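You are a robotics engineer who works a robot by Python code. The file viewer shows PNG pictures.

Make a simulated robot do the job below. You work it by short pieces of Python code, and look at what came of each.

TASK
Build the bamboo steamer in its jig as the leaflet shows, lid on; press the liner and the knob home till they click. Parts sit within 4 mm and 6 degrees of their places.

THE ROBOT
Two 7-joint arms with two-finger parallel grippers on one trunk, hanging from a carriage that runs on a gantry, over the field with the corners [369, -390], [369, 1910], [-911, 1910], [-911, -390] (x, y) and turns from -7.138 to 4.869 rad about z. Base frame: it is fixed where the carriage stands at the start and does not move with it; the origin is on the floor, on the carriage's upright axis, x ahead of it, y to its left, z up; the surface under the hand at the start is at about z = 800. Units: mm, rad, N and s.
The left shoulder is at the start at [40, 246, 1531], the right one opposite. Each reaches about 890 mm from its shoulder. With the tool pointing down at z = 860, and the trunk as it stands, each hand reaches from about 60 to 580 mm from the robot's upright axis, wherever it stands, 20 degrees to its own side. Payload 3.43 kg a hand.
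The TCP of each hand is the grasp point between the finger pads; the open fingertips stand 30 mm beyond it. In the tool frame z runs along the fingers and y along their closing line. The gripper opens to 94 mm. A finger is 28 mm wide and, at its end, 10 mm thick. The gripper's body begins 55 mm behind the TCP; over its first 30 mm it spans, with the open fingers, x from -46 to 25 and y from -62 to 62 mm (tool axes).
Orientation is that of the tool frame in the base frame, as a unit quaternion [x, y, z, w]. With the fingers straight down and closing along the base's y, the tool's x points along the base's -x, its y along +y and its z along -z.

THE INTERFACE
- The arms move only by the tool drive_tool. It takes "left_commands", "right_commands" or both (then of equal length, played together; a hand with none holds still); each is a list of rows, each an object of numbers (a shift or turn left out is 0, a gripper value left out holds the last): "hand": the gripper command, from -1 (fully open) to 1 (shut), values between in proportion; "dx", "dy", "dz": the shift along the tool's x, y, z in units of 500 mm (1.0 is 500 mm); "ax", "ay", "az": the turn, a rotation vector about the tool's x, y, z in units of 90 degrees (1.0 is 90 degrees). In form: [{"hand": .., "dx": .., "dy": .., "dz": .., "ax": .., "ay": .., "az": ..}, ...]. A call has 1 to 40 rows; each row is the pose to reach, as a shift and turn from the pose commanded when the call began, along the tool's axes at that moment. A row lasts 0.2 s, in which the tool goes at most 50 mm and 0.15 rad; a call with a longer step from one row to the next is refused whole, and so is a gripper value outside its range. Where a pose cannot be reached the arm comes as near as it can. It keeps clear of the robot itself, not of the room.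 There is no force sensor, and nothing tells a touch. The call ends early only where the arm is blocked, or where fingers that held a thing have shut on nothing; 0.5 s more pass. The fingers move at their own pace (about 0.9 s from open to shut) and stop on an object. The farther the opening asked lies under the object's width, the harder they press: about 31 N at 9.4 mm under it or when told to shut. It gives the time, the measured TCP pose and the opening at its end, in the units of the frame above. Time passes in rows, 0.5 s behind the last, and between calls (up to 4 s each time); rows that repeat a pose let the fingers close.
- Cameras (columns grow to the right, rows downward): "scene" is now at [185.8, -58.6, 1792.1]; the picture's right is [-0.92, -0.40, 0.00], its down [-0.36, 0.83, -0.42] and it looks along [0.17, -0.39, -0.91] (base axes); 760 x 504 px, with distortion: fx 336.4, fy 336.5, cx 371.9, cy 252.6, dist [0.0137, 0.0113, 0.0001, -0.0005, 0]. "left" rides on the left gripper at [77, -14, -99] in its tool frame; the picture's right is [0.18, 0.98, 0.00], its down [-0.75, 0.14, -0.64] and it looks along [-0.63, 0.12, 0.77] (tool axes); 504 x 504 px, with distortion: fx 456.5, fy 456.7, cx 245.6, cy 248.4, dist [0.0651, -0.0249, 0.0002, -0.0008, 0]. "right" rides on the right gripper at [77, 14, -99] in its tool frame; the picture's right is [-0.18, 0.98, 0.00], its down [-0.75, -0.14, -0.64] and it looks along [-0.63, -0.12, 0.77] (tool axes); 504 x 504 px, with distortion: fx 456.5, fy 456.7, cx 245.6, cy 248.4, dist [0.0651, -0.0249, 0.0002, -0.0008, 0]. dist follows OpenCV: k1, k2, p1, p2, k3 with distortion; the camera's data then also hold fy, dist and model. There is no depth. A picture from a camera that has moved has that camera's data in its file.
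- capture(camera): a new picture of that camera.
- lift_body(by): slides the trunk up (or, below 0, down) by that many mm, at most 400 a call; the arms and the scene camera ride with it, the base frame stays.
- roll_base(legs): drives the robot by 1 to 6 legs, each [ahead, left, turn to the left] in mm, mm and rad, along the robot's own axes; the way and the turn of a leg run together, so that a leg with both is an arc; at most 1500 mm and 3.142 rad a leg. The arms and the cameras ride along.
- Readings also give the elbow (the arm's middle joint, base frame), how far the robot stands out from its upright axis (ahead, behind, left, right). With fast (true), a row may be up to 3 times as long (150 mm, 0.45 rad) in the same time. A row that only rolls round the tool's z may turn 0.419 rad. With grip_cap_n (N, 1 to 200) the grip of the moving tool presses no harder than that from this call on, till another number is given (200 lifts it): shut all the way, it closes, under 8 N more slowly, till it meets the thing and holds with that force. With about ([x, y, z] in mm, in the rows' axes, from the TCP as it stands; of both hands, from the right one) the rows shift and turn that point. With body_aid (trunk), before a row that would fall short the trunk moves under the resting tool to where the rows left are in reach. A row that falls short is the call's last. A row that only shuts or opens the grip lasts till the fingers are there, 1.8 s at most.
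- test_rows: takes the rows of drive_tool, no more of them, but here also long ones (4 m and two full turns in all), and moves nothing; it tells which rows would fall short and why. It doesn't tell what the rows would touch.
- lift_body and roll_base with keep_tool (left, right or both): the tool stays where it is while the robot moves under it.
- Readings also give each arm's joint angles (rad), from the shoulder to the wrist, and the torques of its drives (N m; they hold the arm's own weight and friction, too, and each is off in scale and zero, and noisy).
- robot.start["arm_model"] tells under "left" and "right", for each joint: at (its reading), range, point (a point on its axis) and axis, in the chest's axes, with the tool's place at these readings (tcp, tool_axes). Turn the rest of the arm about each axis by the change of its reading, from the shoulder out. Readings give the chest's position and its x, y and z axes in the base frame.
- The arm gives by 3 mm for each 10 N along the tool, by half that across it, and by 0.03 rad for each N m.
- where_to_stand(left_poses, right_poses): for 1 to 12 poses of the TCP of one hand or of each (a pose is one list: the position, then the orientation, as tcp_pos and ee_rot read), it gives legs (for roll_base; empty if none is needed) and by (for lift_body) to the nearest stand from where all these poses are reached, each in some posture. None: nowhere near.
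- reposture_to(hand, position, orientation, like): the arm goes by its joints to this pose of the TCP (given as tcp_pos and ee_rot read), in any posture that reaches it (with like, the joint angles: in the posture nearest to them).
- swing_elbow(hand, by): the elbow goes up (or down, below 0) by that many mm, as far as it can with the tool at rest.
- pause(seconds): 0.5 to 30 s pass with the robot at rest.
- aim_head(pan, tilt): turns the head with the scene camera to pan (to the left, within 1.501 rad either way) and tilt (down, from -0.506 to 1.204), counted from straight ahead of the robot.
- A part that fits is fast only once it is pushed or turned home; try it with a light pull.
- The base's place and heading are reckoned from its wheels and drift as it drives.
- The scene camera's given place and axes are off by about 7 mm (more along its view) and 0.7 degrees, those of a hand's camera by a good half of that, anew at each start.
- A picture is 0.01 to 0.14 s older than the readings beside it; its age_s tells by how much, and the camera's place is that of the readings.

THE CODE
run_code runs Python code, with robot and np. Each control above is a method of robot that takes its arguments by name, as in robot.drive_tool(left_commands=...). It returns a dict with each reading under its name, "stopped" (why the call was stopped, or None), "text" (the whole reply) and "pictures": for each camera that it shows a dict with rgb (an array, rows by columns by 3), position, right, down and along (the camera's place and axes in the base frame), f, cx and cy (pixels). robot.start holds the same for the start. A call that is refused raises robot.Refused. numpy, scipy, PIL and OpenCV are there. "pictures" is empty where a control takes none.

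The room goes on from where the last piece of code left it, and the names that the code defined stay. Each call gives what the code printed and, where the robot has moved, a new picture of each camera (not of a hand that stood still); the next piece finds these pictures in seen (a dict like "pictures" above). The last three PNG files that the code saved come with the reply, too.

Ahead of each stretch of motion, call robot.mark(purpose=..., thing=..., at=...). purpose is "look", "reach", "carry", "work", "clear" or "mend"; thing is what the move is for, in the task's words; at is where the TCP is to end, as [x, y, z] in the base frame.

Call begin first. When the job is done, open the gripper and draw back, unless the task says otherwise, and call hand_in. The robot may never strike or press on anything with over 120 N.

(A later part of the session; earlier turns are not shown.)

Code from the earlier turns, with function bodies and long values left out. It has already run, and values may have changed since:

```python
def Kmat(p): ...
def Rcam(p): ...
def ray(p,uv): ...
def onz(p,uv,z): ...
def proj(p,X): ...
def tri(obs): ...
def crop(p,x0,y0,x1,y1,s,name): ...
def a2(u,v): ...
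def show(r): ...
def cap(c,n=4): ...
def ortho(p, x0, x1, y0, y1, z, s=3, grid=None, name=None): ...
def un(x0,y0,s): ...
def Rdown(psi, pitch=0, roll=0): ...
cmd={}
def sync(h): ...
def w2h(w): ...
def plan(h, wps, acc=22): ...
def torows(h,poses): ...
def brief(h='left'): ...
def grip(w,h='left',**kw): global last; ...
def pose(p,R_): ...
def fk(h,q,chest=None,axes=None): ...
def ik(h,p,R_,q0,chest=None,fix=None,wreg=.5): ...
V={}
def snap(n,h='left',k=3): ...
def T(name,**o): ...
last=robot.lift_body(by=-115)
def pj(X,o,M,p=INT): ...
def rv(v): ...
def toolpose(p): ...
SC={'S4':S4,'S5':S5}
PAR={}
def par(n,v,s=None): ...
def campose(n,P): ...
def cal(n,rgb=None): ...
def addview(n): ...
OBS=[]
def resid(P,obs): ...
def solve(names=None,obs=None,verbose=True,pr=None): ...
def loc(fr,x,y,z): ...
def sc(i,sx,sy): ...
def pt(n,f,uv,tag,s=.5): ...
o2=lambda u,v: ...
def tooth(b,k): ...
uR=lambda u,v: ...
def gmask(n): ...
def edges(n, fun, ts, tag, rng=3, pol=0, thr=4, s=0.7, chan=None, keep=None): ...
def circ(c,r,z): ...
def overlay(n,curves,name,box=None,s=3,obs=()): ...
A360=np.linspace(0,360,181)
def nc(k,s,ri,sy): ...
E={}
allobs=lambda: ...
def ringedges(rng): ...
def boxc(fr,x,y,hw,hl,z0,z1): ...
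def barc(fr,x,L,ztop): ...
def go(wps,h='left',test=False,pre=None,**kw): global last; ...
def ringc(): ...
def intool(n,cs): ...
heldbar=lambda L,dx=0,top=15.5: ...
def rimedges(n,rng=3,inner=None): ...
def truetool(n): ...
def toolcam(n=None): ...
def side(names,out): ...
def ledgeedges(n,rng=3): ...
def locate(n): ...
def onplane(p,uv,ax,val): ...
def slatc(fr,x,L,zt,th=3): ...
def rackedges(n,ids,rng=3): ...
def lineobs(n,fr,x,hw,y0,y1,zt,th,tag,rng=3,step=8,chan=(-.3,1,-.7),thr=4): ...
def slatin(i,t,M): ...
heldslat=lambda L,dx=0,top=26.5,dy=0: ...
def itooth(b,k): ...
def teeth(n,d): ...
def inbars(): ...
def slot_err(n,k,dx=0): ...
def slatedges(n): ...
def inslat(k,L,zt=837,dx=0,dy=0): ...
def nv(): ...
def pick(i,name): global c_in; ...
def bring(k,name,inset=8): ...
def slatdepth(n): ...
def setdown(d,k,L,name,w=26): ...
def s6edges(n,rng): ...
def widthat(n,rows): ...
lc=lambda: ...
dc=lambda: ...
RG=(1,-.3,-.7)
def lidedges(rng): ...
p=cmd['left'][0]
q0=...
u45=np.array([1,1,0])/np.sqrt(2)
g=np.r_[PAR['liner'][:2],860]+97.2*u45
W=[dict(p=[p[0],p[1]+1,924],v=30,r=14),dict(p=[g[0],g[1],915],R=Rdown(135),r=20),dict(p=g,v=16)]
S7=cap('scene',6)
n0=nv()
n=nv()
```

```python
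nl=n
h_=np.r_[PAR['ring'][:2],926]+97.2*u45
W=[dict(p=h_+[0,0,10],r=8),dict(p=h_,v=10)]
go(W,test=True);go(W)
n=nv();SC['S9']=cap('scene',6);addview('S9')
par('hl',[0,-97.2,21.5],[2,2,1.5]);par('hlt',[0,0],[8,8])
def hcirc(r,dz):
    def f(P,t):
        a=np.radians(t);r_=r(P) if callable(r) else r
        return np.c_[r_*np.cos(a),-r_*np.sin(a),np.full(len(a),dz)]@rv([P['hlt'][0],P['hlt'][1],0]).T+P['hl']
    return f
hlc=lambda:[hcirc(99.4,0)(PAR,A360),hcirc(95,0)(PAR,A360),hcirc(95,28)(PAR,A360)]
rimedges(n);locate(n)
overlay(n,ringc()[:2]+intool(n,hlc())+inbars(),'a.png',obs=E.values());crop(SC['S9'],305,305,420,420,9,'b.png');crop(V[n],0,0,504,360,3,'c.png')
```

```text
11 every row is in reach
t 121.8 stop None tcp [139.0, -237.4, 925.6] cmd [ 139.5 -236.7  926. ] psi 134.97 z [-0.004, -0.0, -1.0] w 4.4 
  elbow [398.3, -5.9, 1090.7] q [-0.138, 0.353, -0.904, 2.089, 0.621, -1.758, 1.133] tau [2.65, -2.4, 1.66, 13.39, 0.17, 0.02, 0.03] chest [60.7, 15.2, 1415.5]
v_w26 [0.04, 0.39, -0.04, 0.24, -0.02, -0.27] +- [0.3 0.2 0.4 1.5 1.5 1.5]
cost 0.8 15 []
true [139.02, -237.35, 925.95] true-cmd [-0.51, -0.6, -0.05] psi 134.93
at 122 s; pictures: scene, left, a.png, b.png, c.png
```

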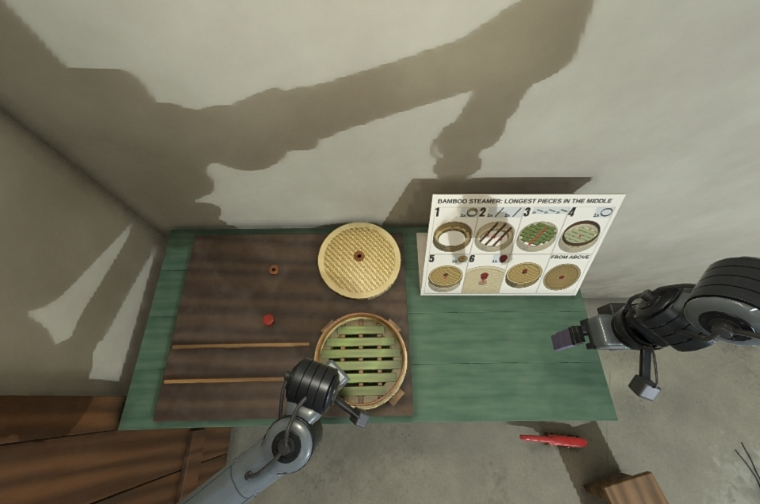

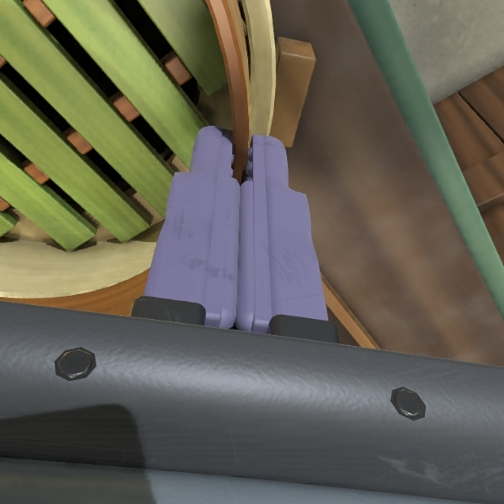

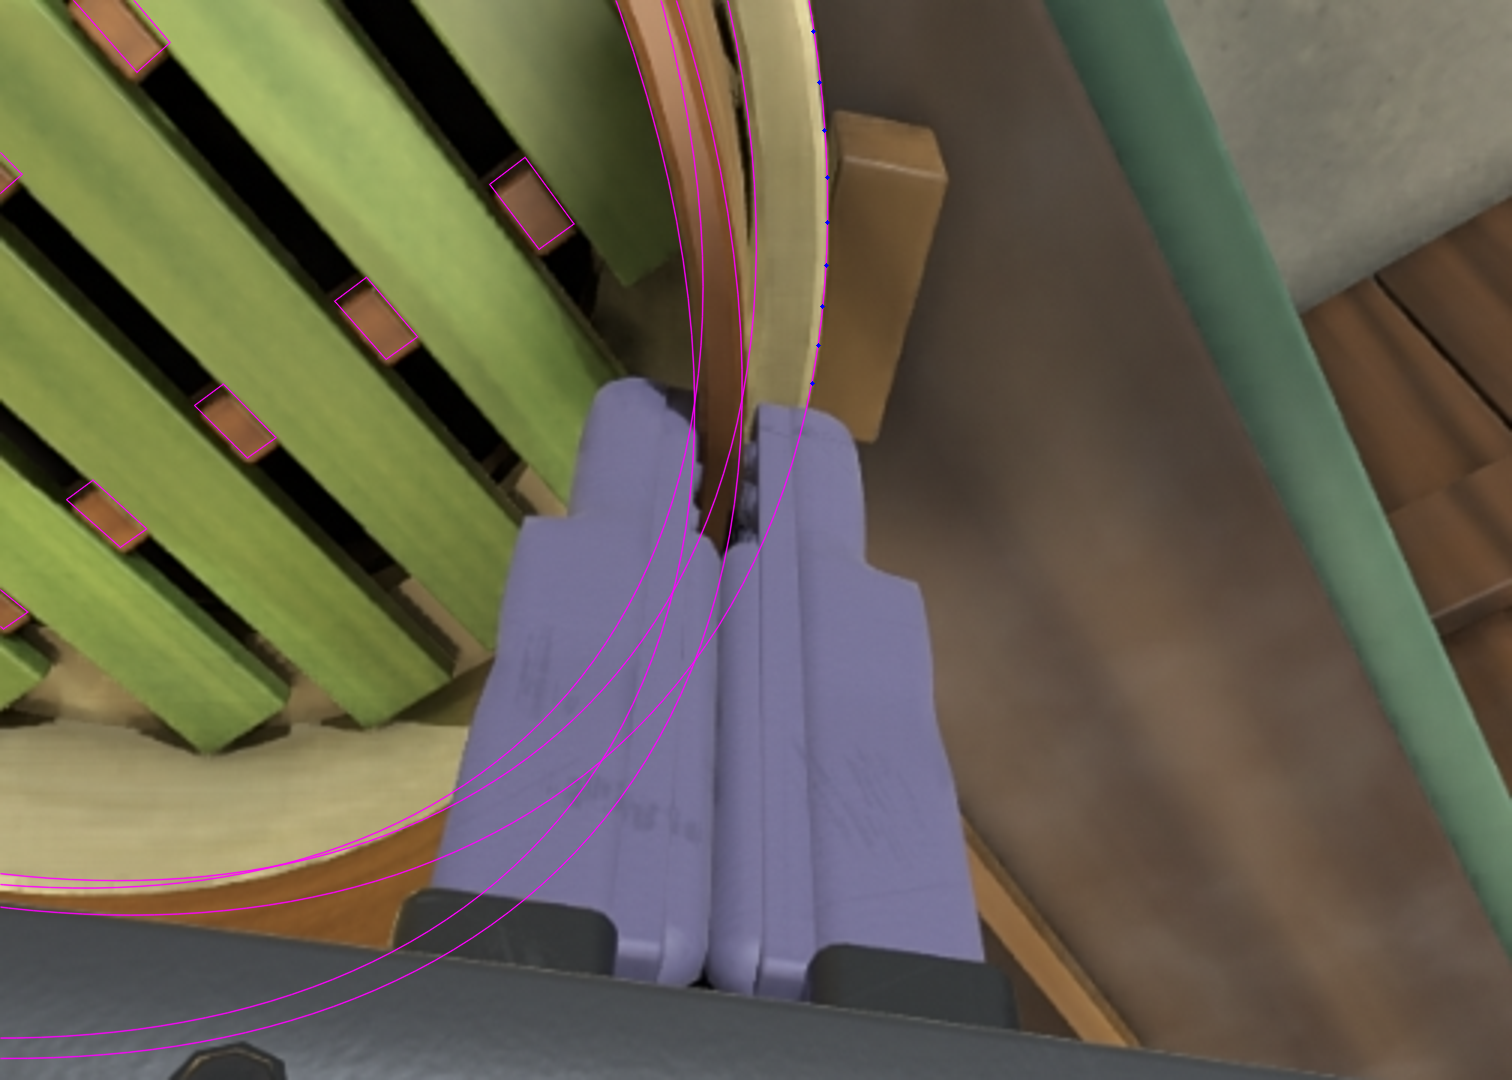

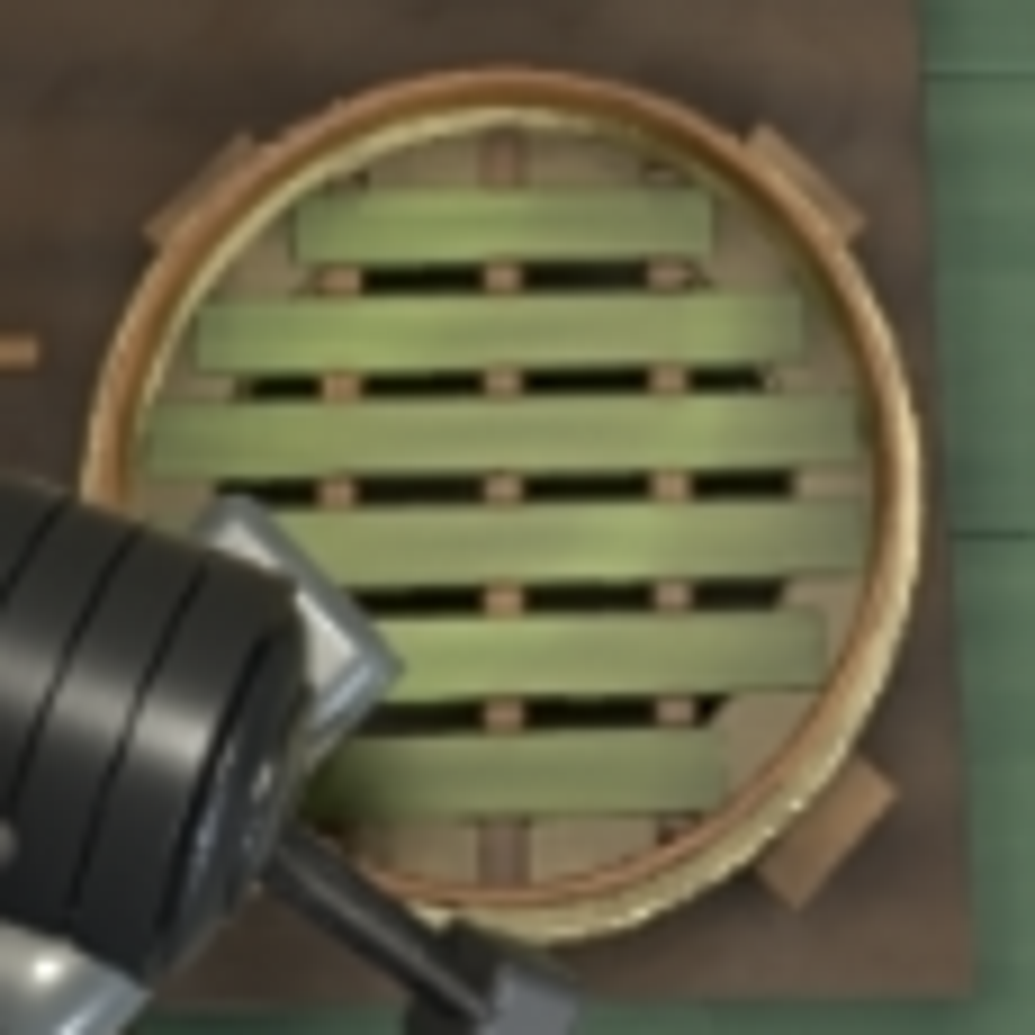

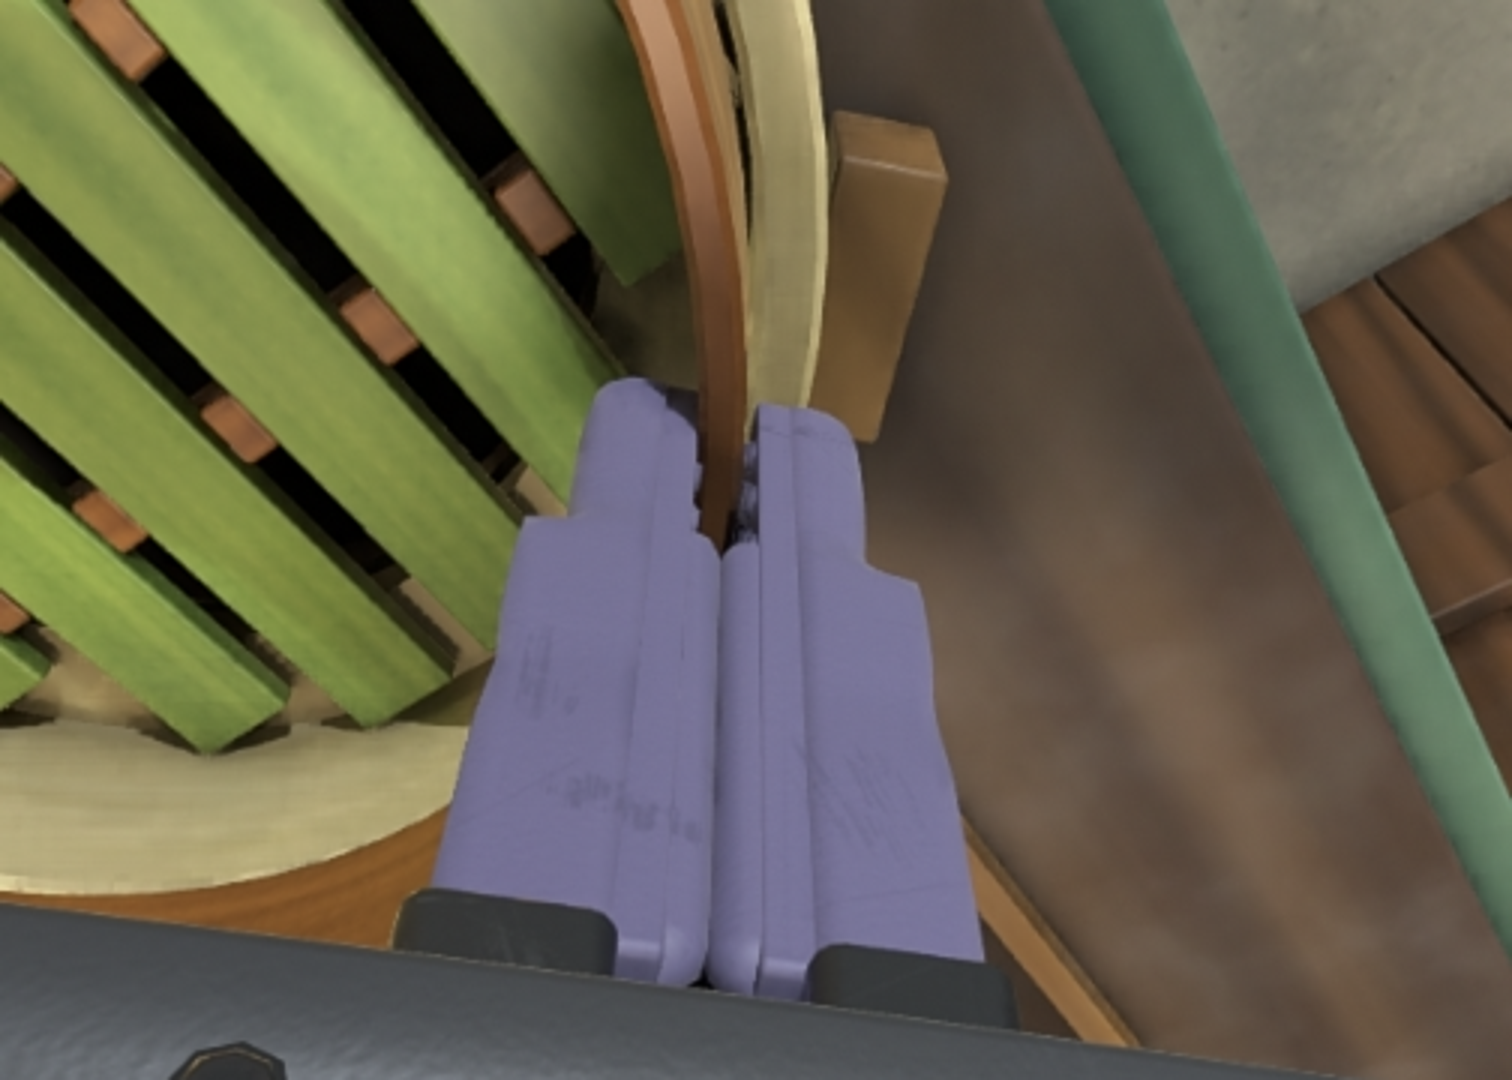

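```python
teeth(n,{(2,2):(533,211),(2,1):(378,325),(2,0):(238,428),(2,-1):(109,520)});t,M=locate(n)
def inworld(n,f):
    def g_(P,tt):
        t,M=toolpose(V[n]);d=P['v_'+n];return f(P,tt)@(rv(d[3:])@M).T+t+d[:3]
    return g_
# scene pose from the ring
ob=[edges('S9',circ('ring',lambda P:P['rr'][0]+P['sb'][0],('rz',0)),np.arange(105,190,5),'out',2,-1),edges('S9',circ('lid',lambda P:P['lidr'][0]+P['sb'][0],('lidz',0)),np.arange(180,360,8),'lido',3,-1),
    edges('S8',circ('ring',lambda P:P['rr'][0]+P['sb'][0],('rz',0)),np.arange(0,360,10),'out',2,-1),edges('S8',circ('lid',lambda P:P['lidr'][0]+P['sb'][0],('lidz',0)),np.arange(180,360,8),'lido',3,-1)]
solve(['v_S9','v_S8'],ob)
par('lb',[0,0],.5)
for it in range(2):
    # world angle = t+135
    ob=[edges(nl,inworld(nl,hcirc(95,0.3)),np.arange(-85,-55,2),'ti',3,1,chan=RG),
        edges(nl,inworld(nl,hcirc(95.3,27.7)),np.arange(-175,-115,3),'bi',4,1,chan=RG),
        edges('S9',inworld(n,hcirc(lambda P:99.4+P['lb'][0],0)),np.arange(100,360,5)-135,'so',2,-1,chan=(1,-1,0),thr=2,s=.4),
        edges('S9',inworld(n,hcirc(lambda P:95+P['lb'][1],28)),np.arange(100,360,5)-135,'si',2,1,chan=(1,-1,0),thr=2,s=.4),
        edges('S8',inworld(nl,hcirc(lambda P:99.4+P['lb'][0],0)),np.arange(215,330,5)-135,'so8',2,-1,chan=(1,-1,0),thr=2,s=.4),
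        edges('S8',inworld(nl,hcirc(lambda P:99.4+P['lb'][0],28)),np.arange(80,200,5)-135,'sb8',2,-1,chan=(1,-1,0),thr=2,s=.4)]
    solve(['hl','hlt','lb'],[o for o in ob if o],verbose=it==1)
B=inworld(n,hcirc(99.4,28))(PAR,np.arange(0,360,90));print(B,'centre',B.mean(0),'ring',PAR['ring'])
overlay('S9',intool(n,[hcirc(99.4,0)(PAR,A360),hcirc(95,28)(PAR,A360)]),'a.png',(305,305,420,420),10,obs=ob)
```

```text
v_w26 [-0.58, 0.74, -0.12, 0.62, 0.75, -0.9] +- [0.2 0.2 0.3 1.4 1.4 1.4]
cost 3.6 23 []
true [138.4, -237.0, 925.88] true-cmd [-1.13, -0.25, -0.12] psi 134.89
v_S9 [-0.08, 0.05, 0.07, 0.01, 0.67, -0.07] +- [0.4 0.4 0.4 0.6 0.7 1.3]
v_S8 [-0.06, 0.18, 0.14, 0.44, 0.56, -0.1] +- [0.4 0.4 0.4 0.6 0.6 1.3]
cost 3.7 111 []
hl [-1.15, -97.01, 23.55] +- [0.1 0.1 0.4]
hlt [9.83, -17.64] +- [4.  3.6]
lb [0.51, 0.82] +- [0.1 0.2]
cost 86.6 173 [('S8', 'so8', 0.8)]
[[   0.3 -236.4  873.1]
 [   0.  -376.9  875.7]
 [ 140.6 -377.2  875.9]
 [ 140.8 -236.6  873.4]] centre [  70.4 -306.8  874.5] ring [  70.8 -305.5    0. ]
at 122 s; pictures: a.png
```

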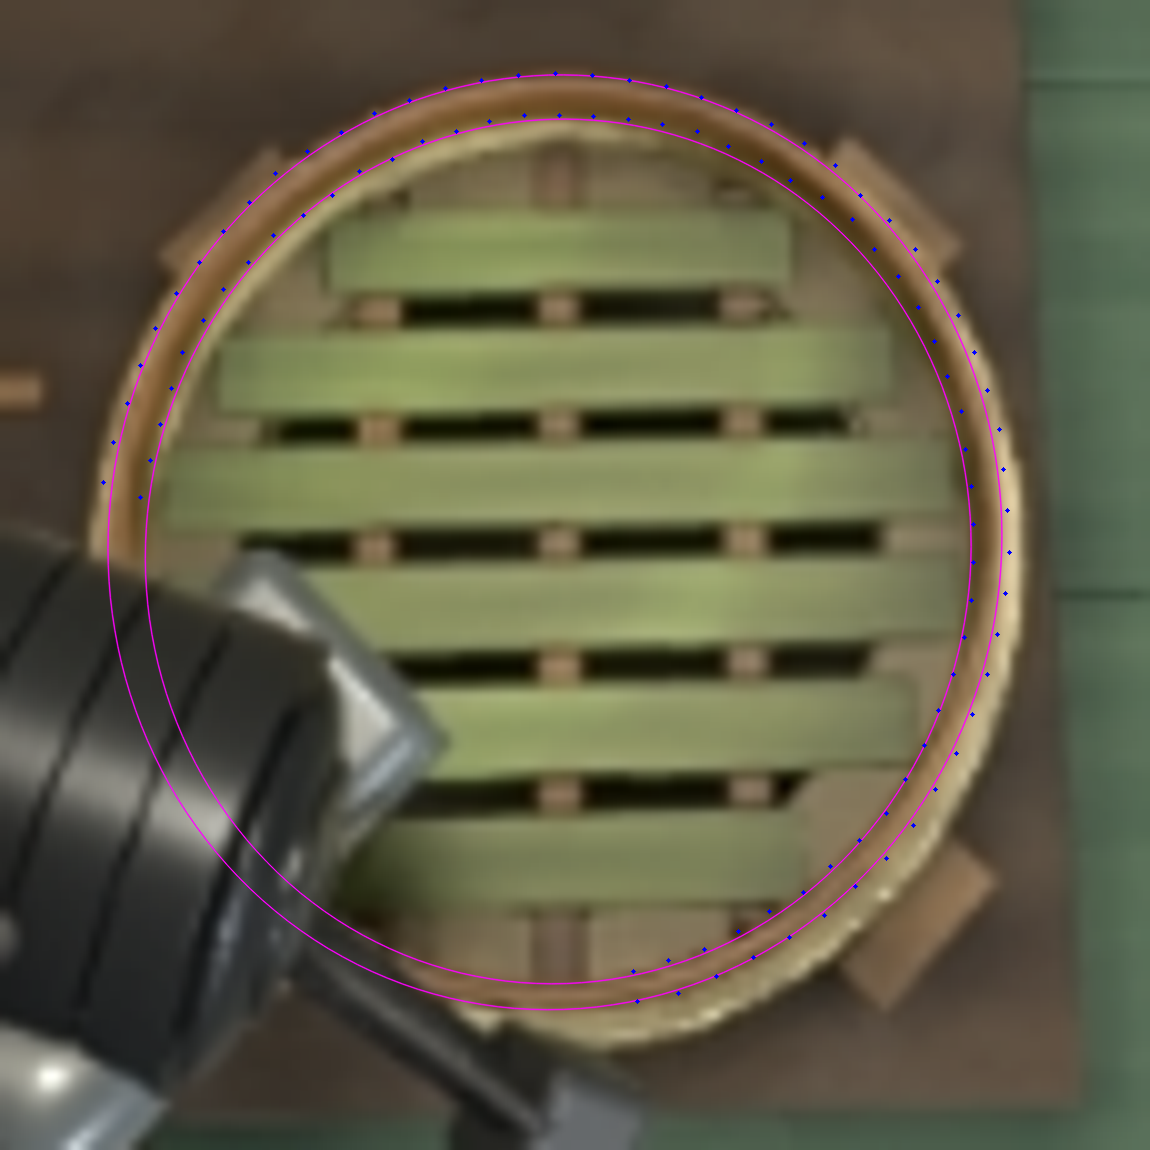

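```python
q=cmd['left'][0]+[.4,.9,0]
go([dict(p=[q[0],q[1],923],v=5,r=2),dict(p=[q[0],q[1],912],v=5)])
n2=nv()
crop(V[n],0,0,300,340,3,'b.png');crop(V[n2],0,0,300,340,3,'c.png');side(['b.png','c.png'],'a.png')
S=cap('scene',4);crop(S,305,305,420,420,9,'b.png')
```

```text
t 122.7 stop None tcp [140.6, -236.6, 912.4] cmd [ 139.9 -235.8  912. ] psi 134.97 z [-0.004, -0.0, -1.0] w 4.4 
  elbow [396.5, 6.3, 1089.2] q [-0.166, 0.339, -0.885, 2.056, 0.628, -1.712, 1.105] tau [1.71, -1.3, 1.32, 11.62, 0.14, -0.15, -0.08] chest [60.6, 15.0, 1415.5]
at 123 s; pictures: scene, left, a.png, b.png
```

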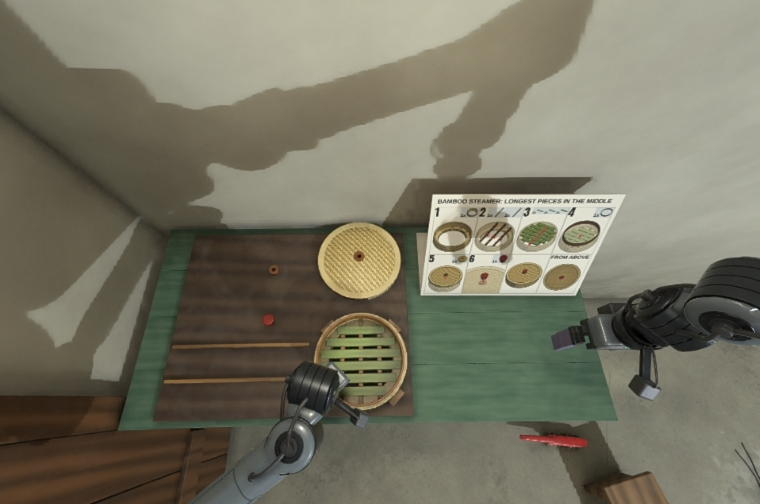

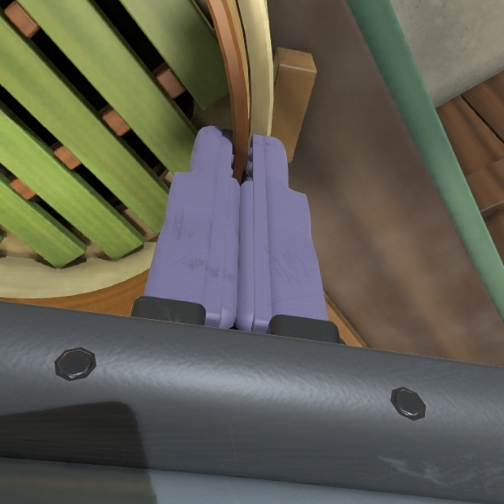

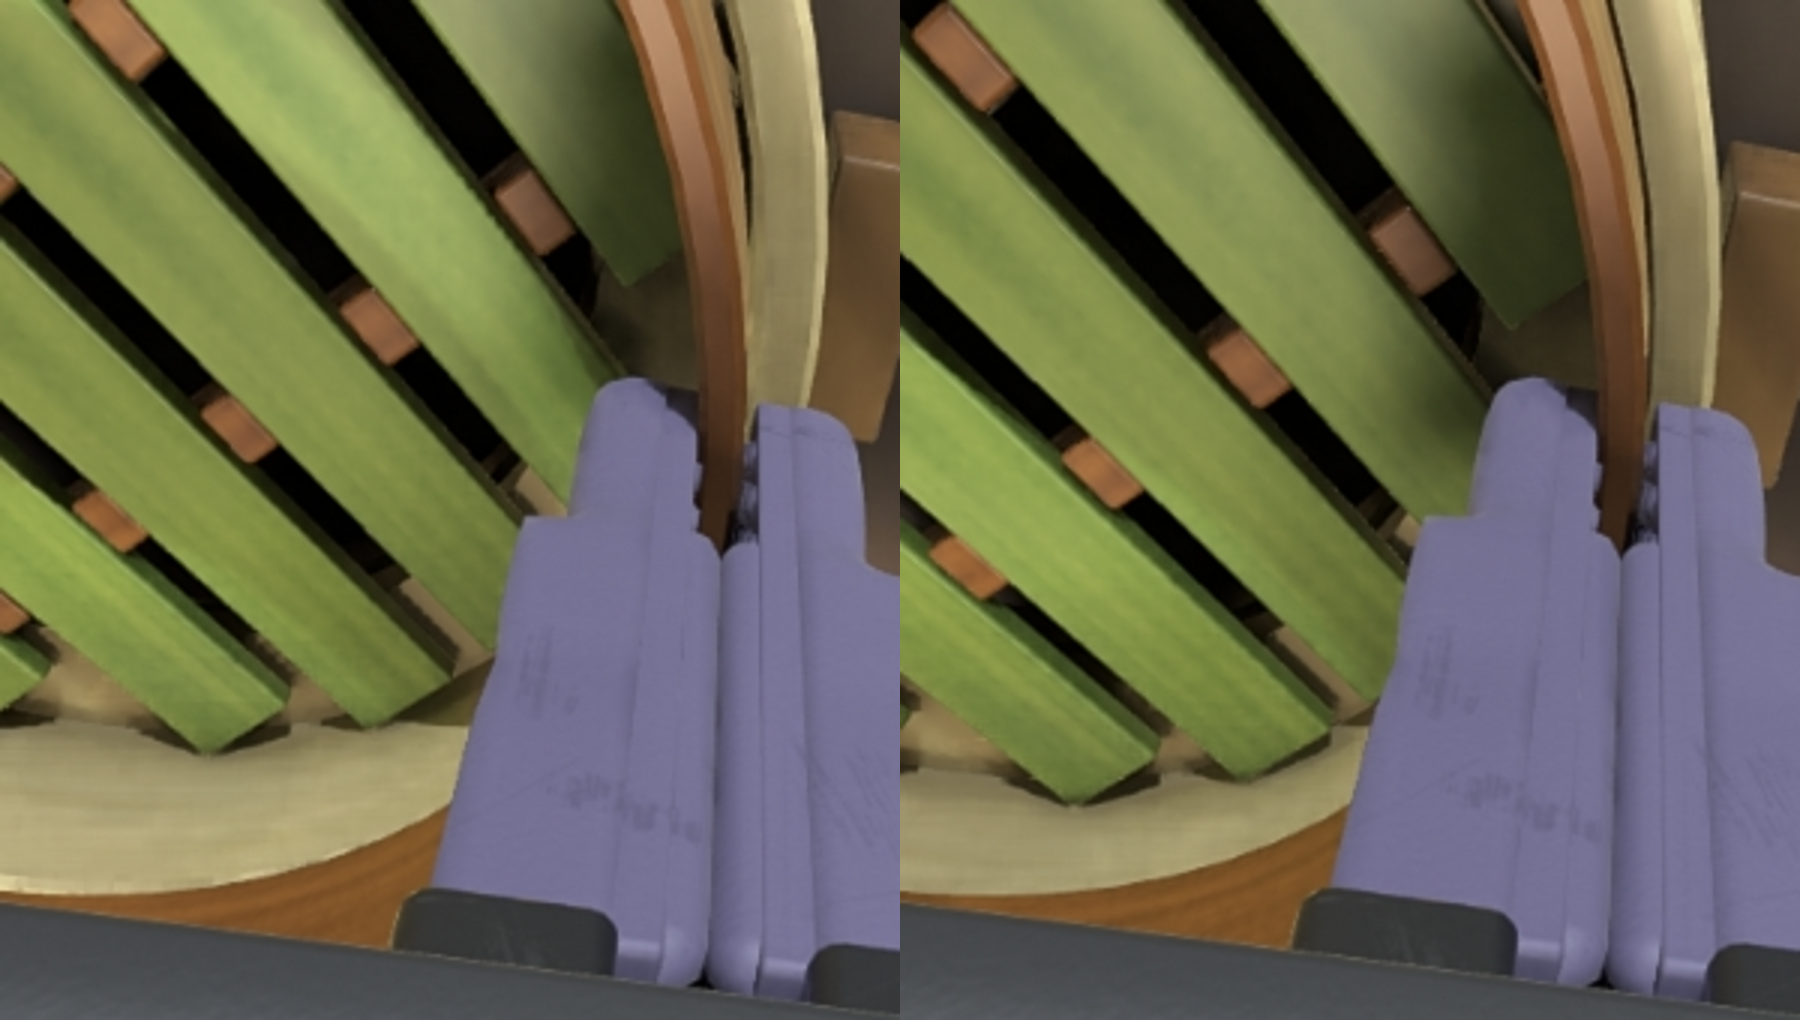

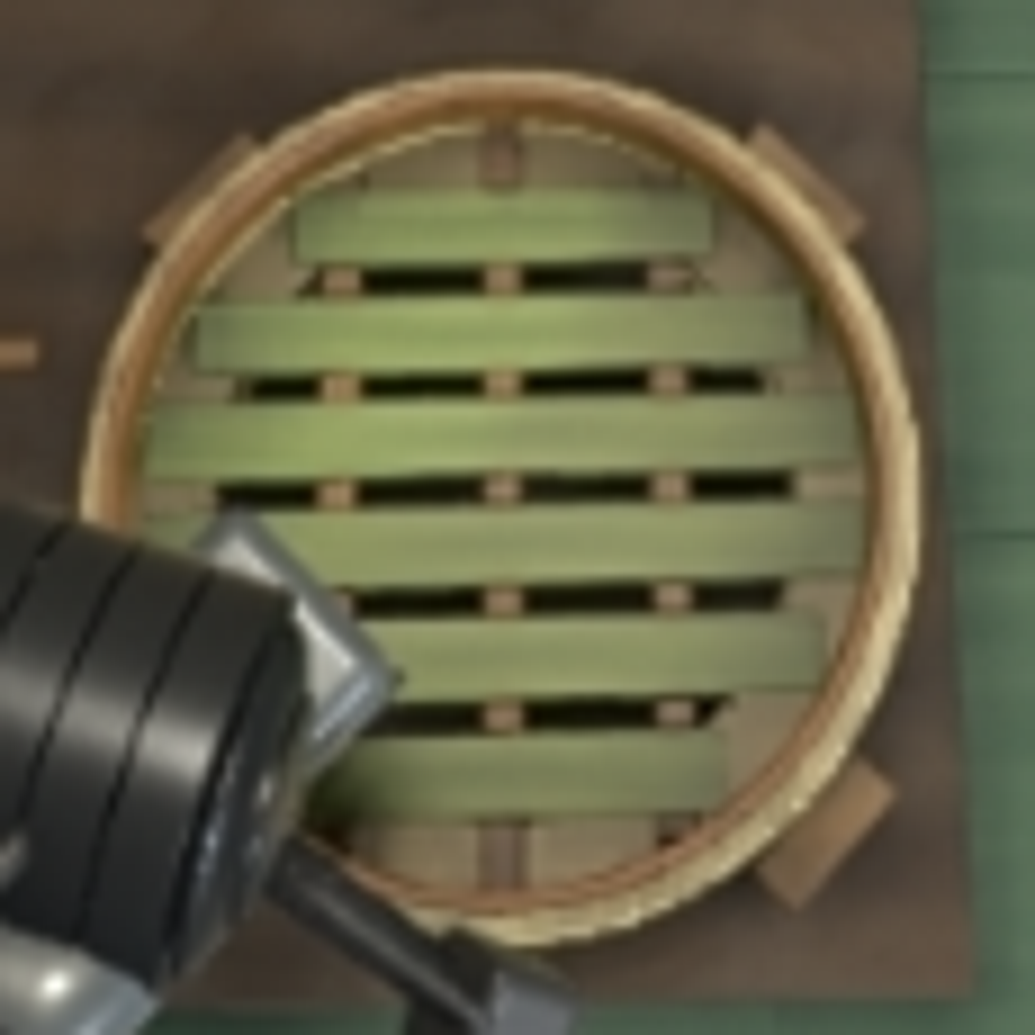

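```python
go([dict(p=[q[0],q[1],902.5],v=6)])
n3=nv()
grip(16);n4=nv()
crop(V[n3],0,0,300,340,3,'b.png');crop(V[n4],0,0,300,340,3,'c.png');side(['b.png','c.png'],'a.png')
SC['S10']=cap('scene',6);addview('S10');crop(SC['S10'],305,305,420,420,9,'b.png')
```

```text
t 123.3 stop None tcp [140.6, -236.3, 903.7] cmd [ 139.9 -235.8  902.5] psi 134.97 z [-0.004, -0.0, -1.0] w 4.4 
  elbow [390.7, 10.5, 1090.9] q [-0.182, 0.323, -0.869, 2.032, 0.63, -1.684, 1.082] tau [1.9, -2.7, 0.71, 11.94, 0.1, -0.41, 0.08] chest [60.6, 15.0, 1415.5]
t 124.1 stop None tcp [140.1, -235.8, 901.8] cmd [ 139.9 -235.8  902.5] psi 134.97 z [-0.004, -0.0, -1.0] w 16.5 
  elbow [388.8, 12.3, 1086.1] q [-0.183, 0.321, -0.867, 2.026, 0.63, -1.681, 1.08] tau [2.02, -2.11, 0.82, 13.21, 0.06, 0.09, 0.05] chest [60.7, 15.2, 1415.5]
at 124 s; pictures: scene, left, a.png, b.png
```

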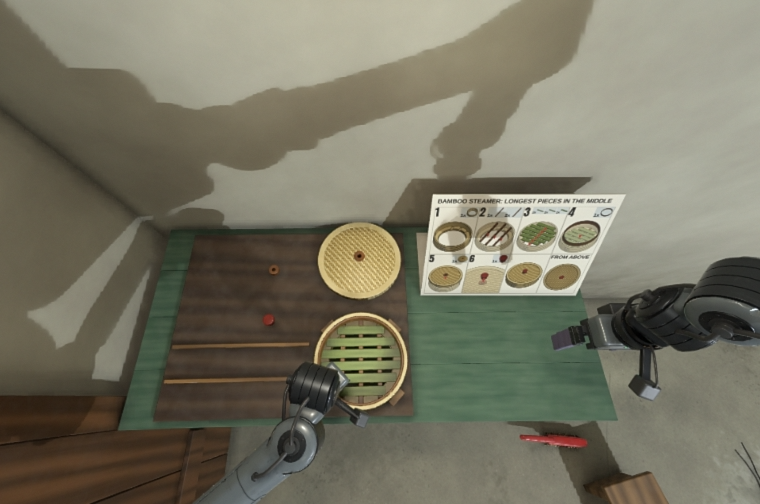

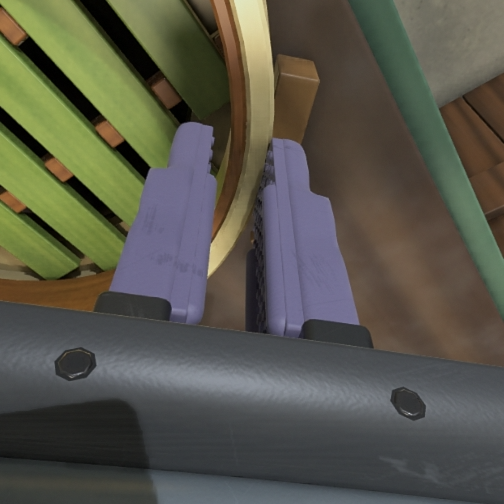

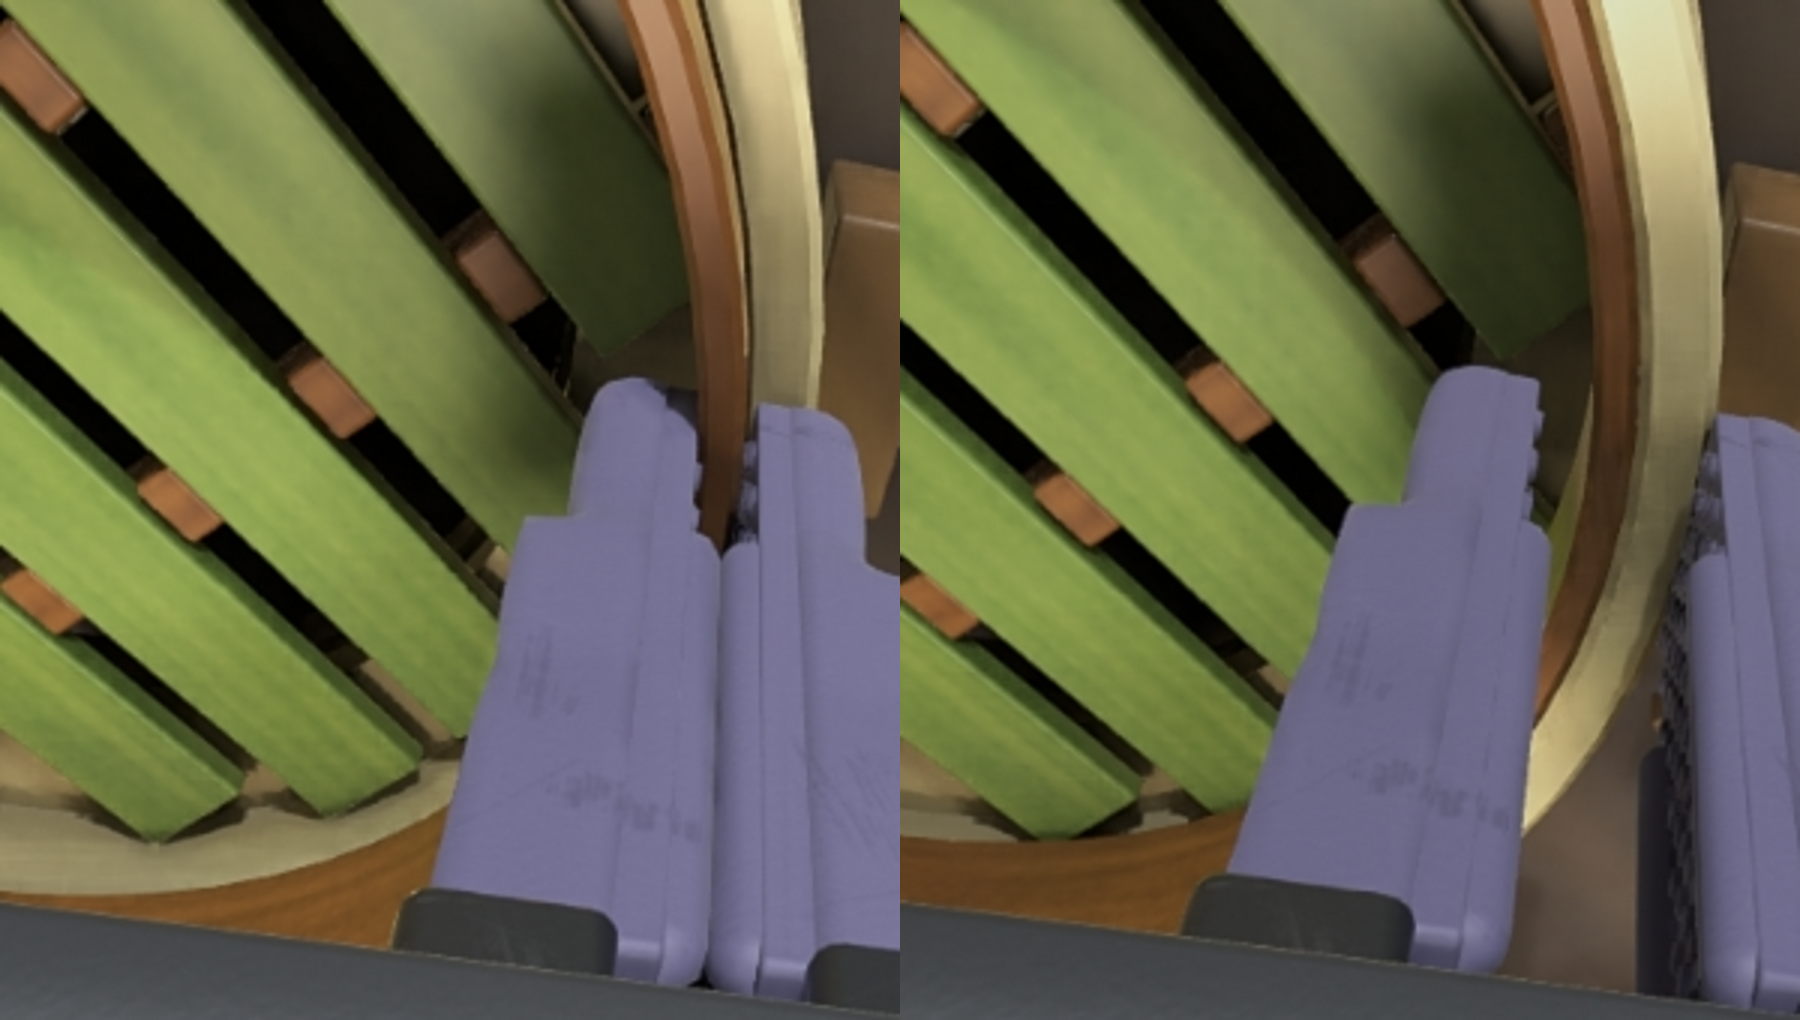

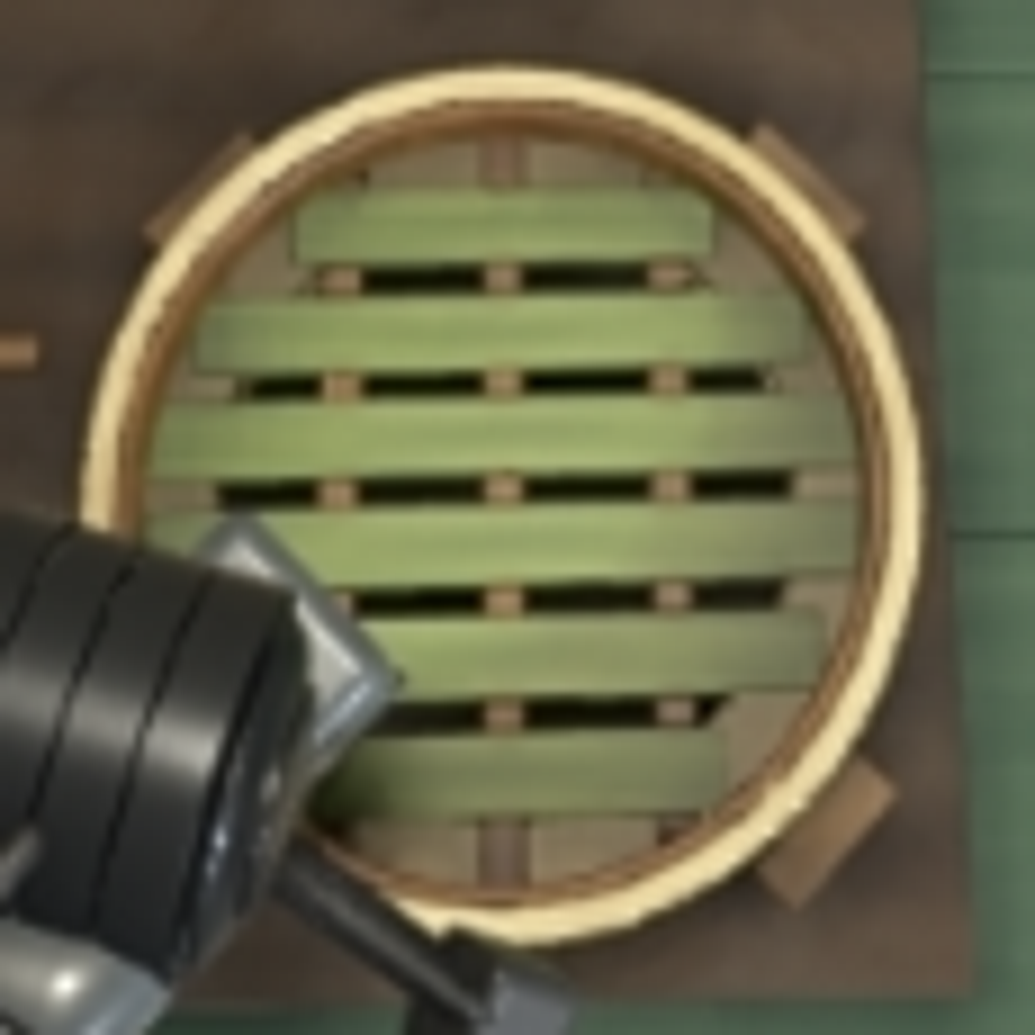

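```python
teeth(n4,{(2,2):(499,279),(2,1):(327,403),(2,0):(177,510)});rimedges(n4);t,M=locate(n4)
par('inl',[841,869],8)
for it in range(2):
    ob=[edges(n4,circ('ring',95.3,('inl',0)),np.arange(-40,20,2),'bi',6 if it==0 else 2,1,chan=(1,-1,0),thr=3)]
    solve(['inl'],ob)
overlay(n4,[circ('ring',95.3,('inl',0))(PAR,A360),circ('ring',95,PAR['inl'][0]+27.7)(PAR,A360)]+ringc()[:2],'a.png',obs=ob)
crop(V[n4],0,230,140,320,10,'b.png')
```

```text
v_w29 [-0.25, 0.31, 0.59, -0.01, 0.56, 0.24] +- [0.2 0.2 0.3 1.5 1.5 1.4]
cost 19.6 23 [('w29', 'it2 2', 2.1), ('w29', 'it2 1', 2.5), ('w29', 'it2 0', 2.3), ('w29', 'out', 0.9)]
true [139.86, -236.21, 902.6] true-cmd [-0.06, -0.36, 0.1] psi 134.96
inl [842.45, 869.0] +- [0.2 8. ]
cost 0.1 6 []
inl [842.36, 869.0] +- [0.2 8. ]
cost 0.1 7 []
at 124 s; pictures: a.png, b.png
```

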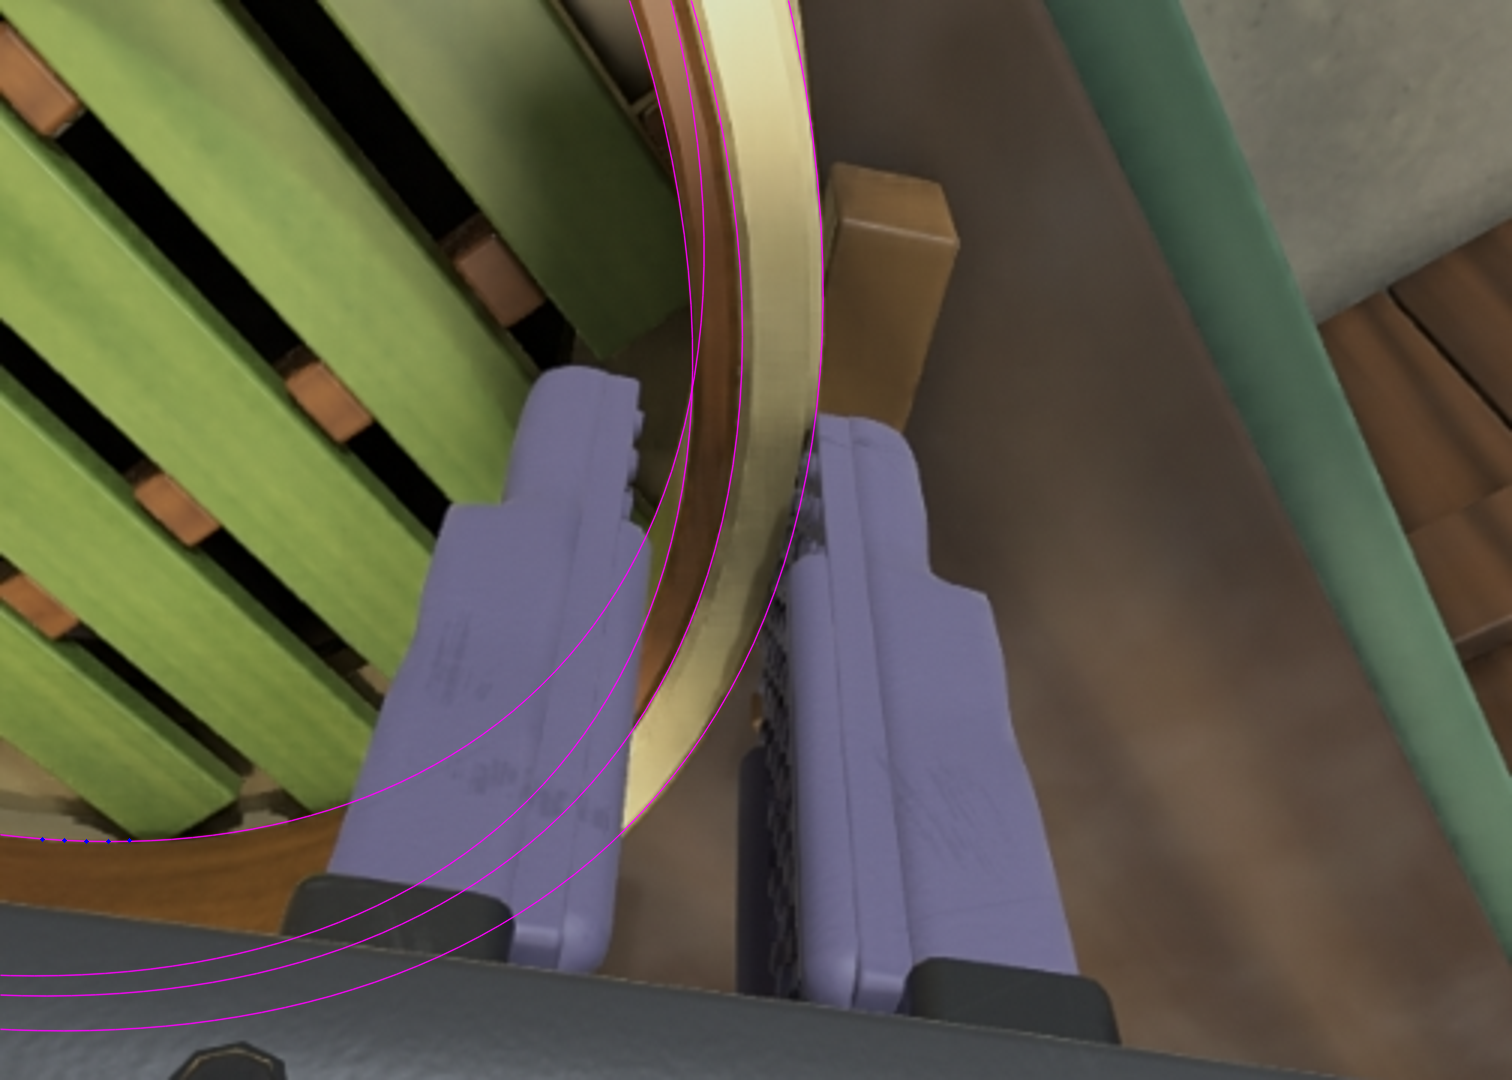

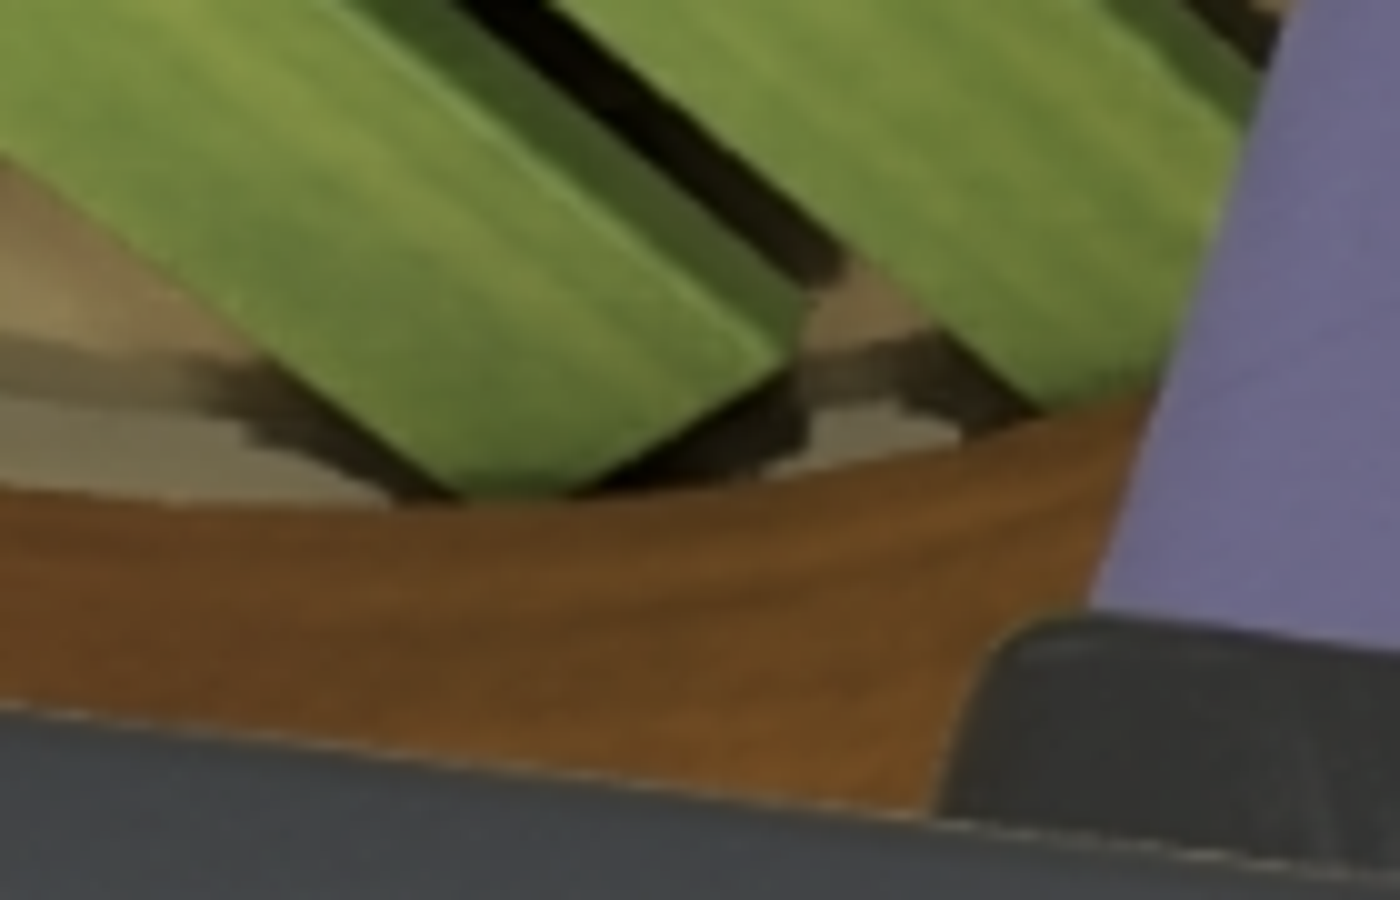

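```python
OBS[:]=[o for o in OBS if o[0]!=n4]
def at(a,r,z): return np.array([PAR['ring'][0]+r*np.cos(np.radians(a)),PAR['ring'][1]+r*np.sin(np.radians(a)),z])
robot.mark(purpose="reach",thing="liner",at=at(315,85,902).tolist())
p=cmd['left'][0]
go([dict(p=p+[0,0,12],v=12,r=8),dict(p=at(315,85,914),w=0,r=8),dict(p=at(315,85,906),v=8)])
n=nv();rimedges(n)
def linerh(n,angs=None,rng=5):
    out=[]
    for a in angs:
        par('inl',[841,869],8)
        for it in range(2):
            ob=[edges(n,circ('ring',95.3,('inl',0)),a,'bi',rng if it==0 else 2,1,chan=(1,-1,0),thr=2)]
            if ob[0]: solve(['inl'],ob,verbose=False)
        out.append(round(float(PAR['inl'][0]),1) if ob[0] else None)
    print('liner bottom z',out);return out
t,M=locate(n);print('radius',np.linalg.norm(t[:2]-PAR['ring'][:2]))
linerh(n,[np.arange(240,310,2),np.arange(330,400,2)])
overlay(n,[circ('ring',95.3,('inl',0))(PAR,A360)]+ringc()[:1]+inbars(),'a.png',obs=E.values())
```

```text
t 125.9 stop None tcp [130.0, -364.7, 904.9] cmd [ 130.9 -365.6  906. ] psi 134.97 z [-0.006, 0.0, -1.0] w 0.0 
  elbow [312.2, -62.7, 1076.4] q [0.026, 0.077, -0.641, 1.73, 0.555, -1.726, 0.888] tau [6.03, -6.29, 0.71, 13.08, 0.24, 0.18, 0.28] chest [60.7, 15.2, 1415.5]
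v_w30 [-0.11, 0.07, 0.11, 0.19, 0.18, 0.03] +- [0.3 0.2 0.3 1.4 1.4 1.5]
cost 0.9 28 []
true [130.07, -364.85, 905.8] true-cmd [-0.83, 0.73, -0.2] psi 134.99
radius 83.89572844987343
liner bottom z [841.2, 841.9]
at 126 s; pictures: scene, left, a.png
```

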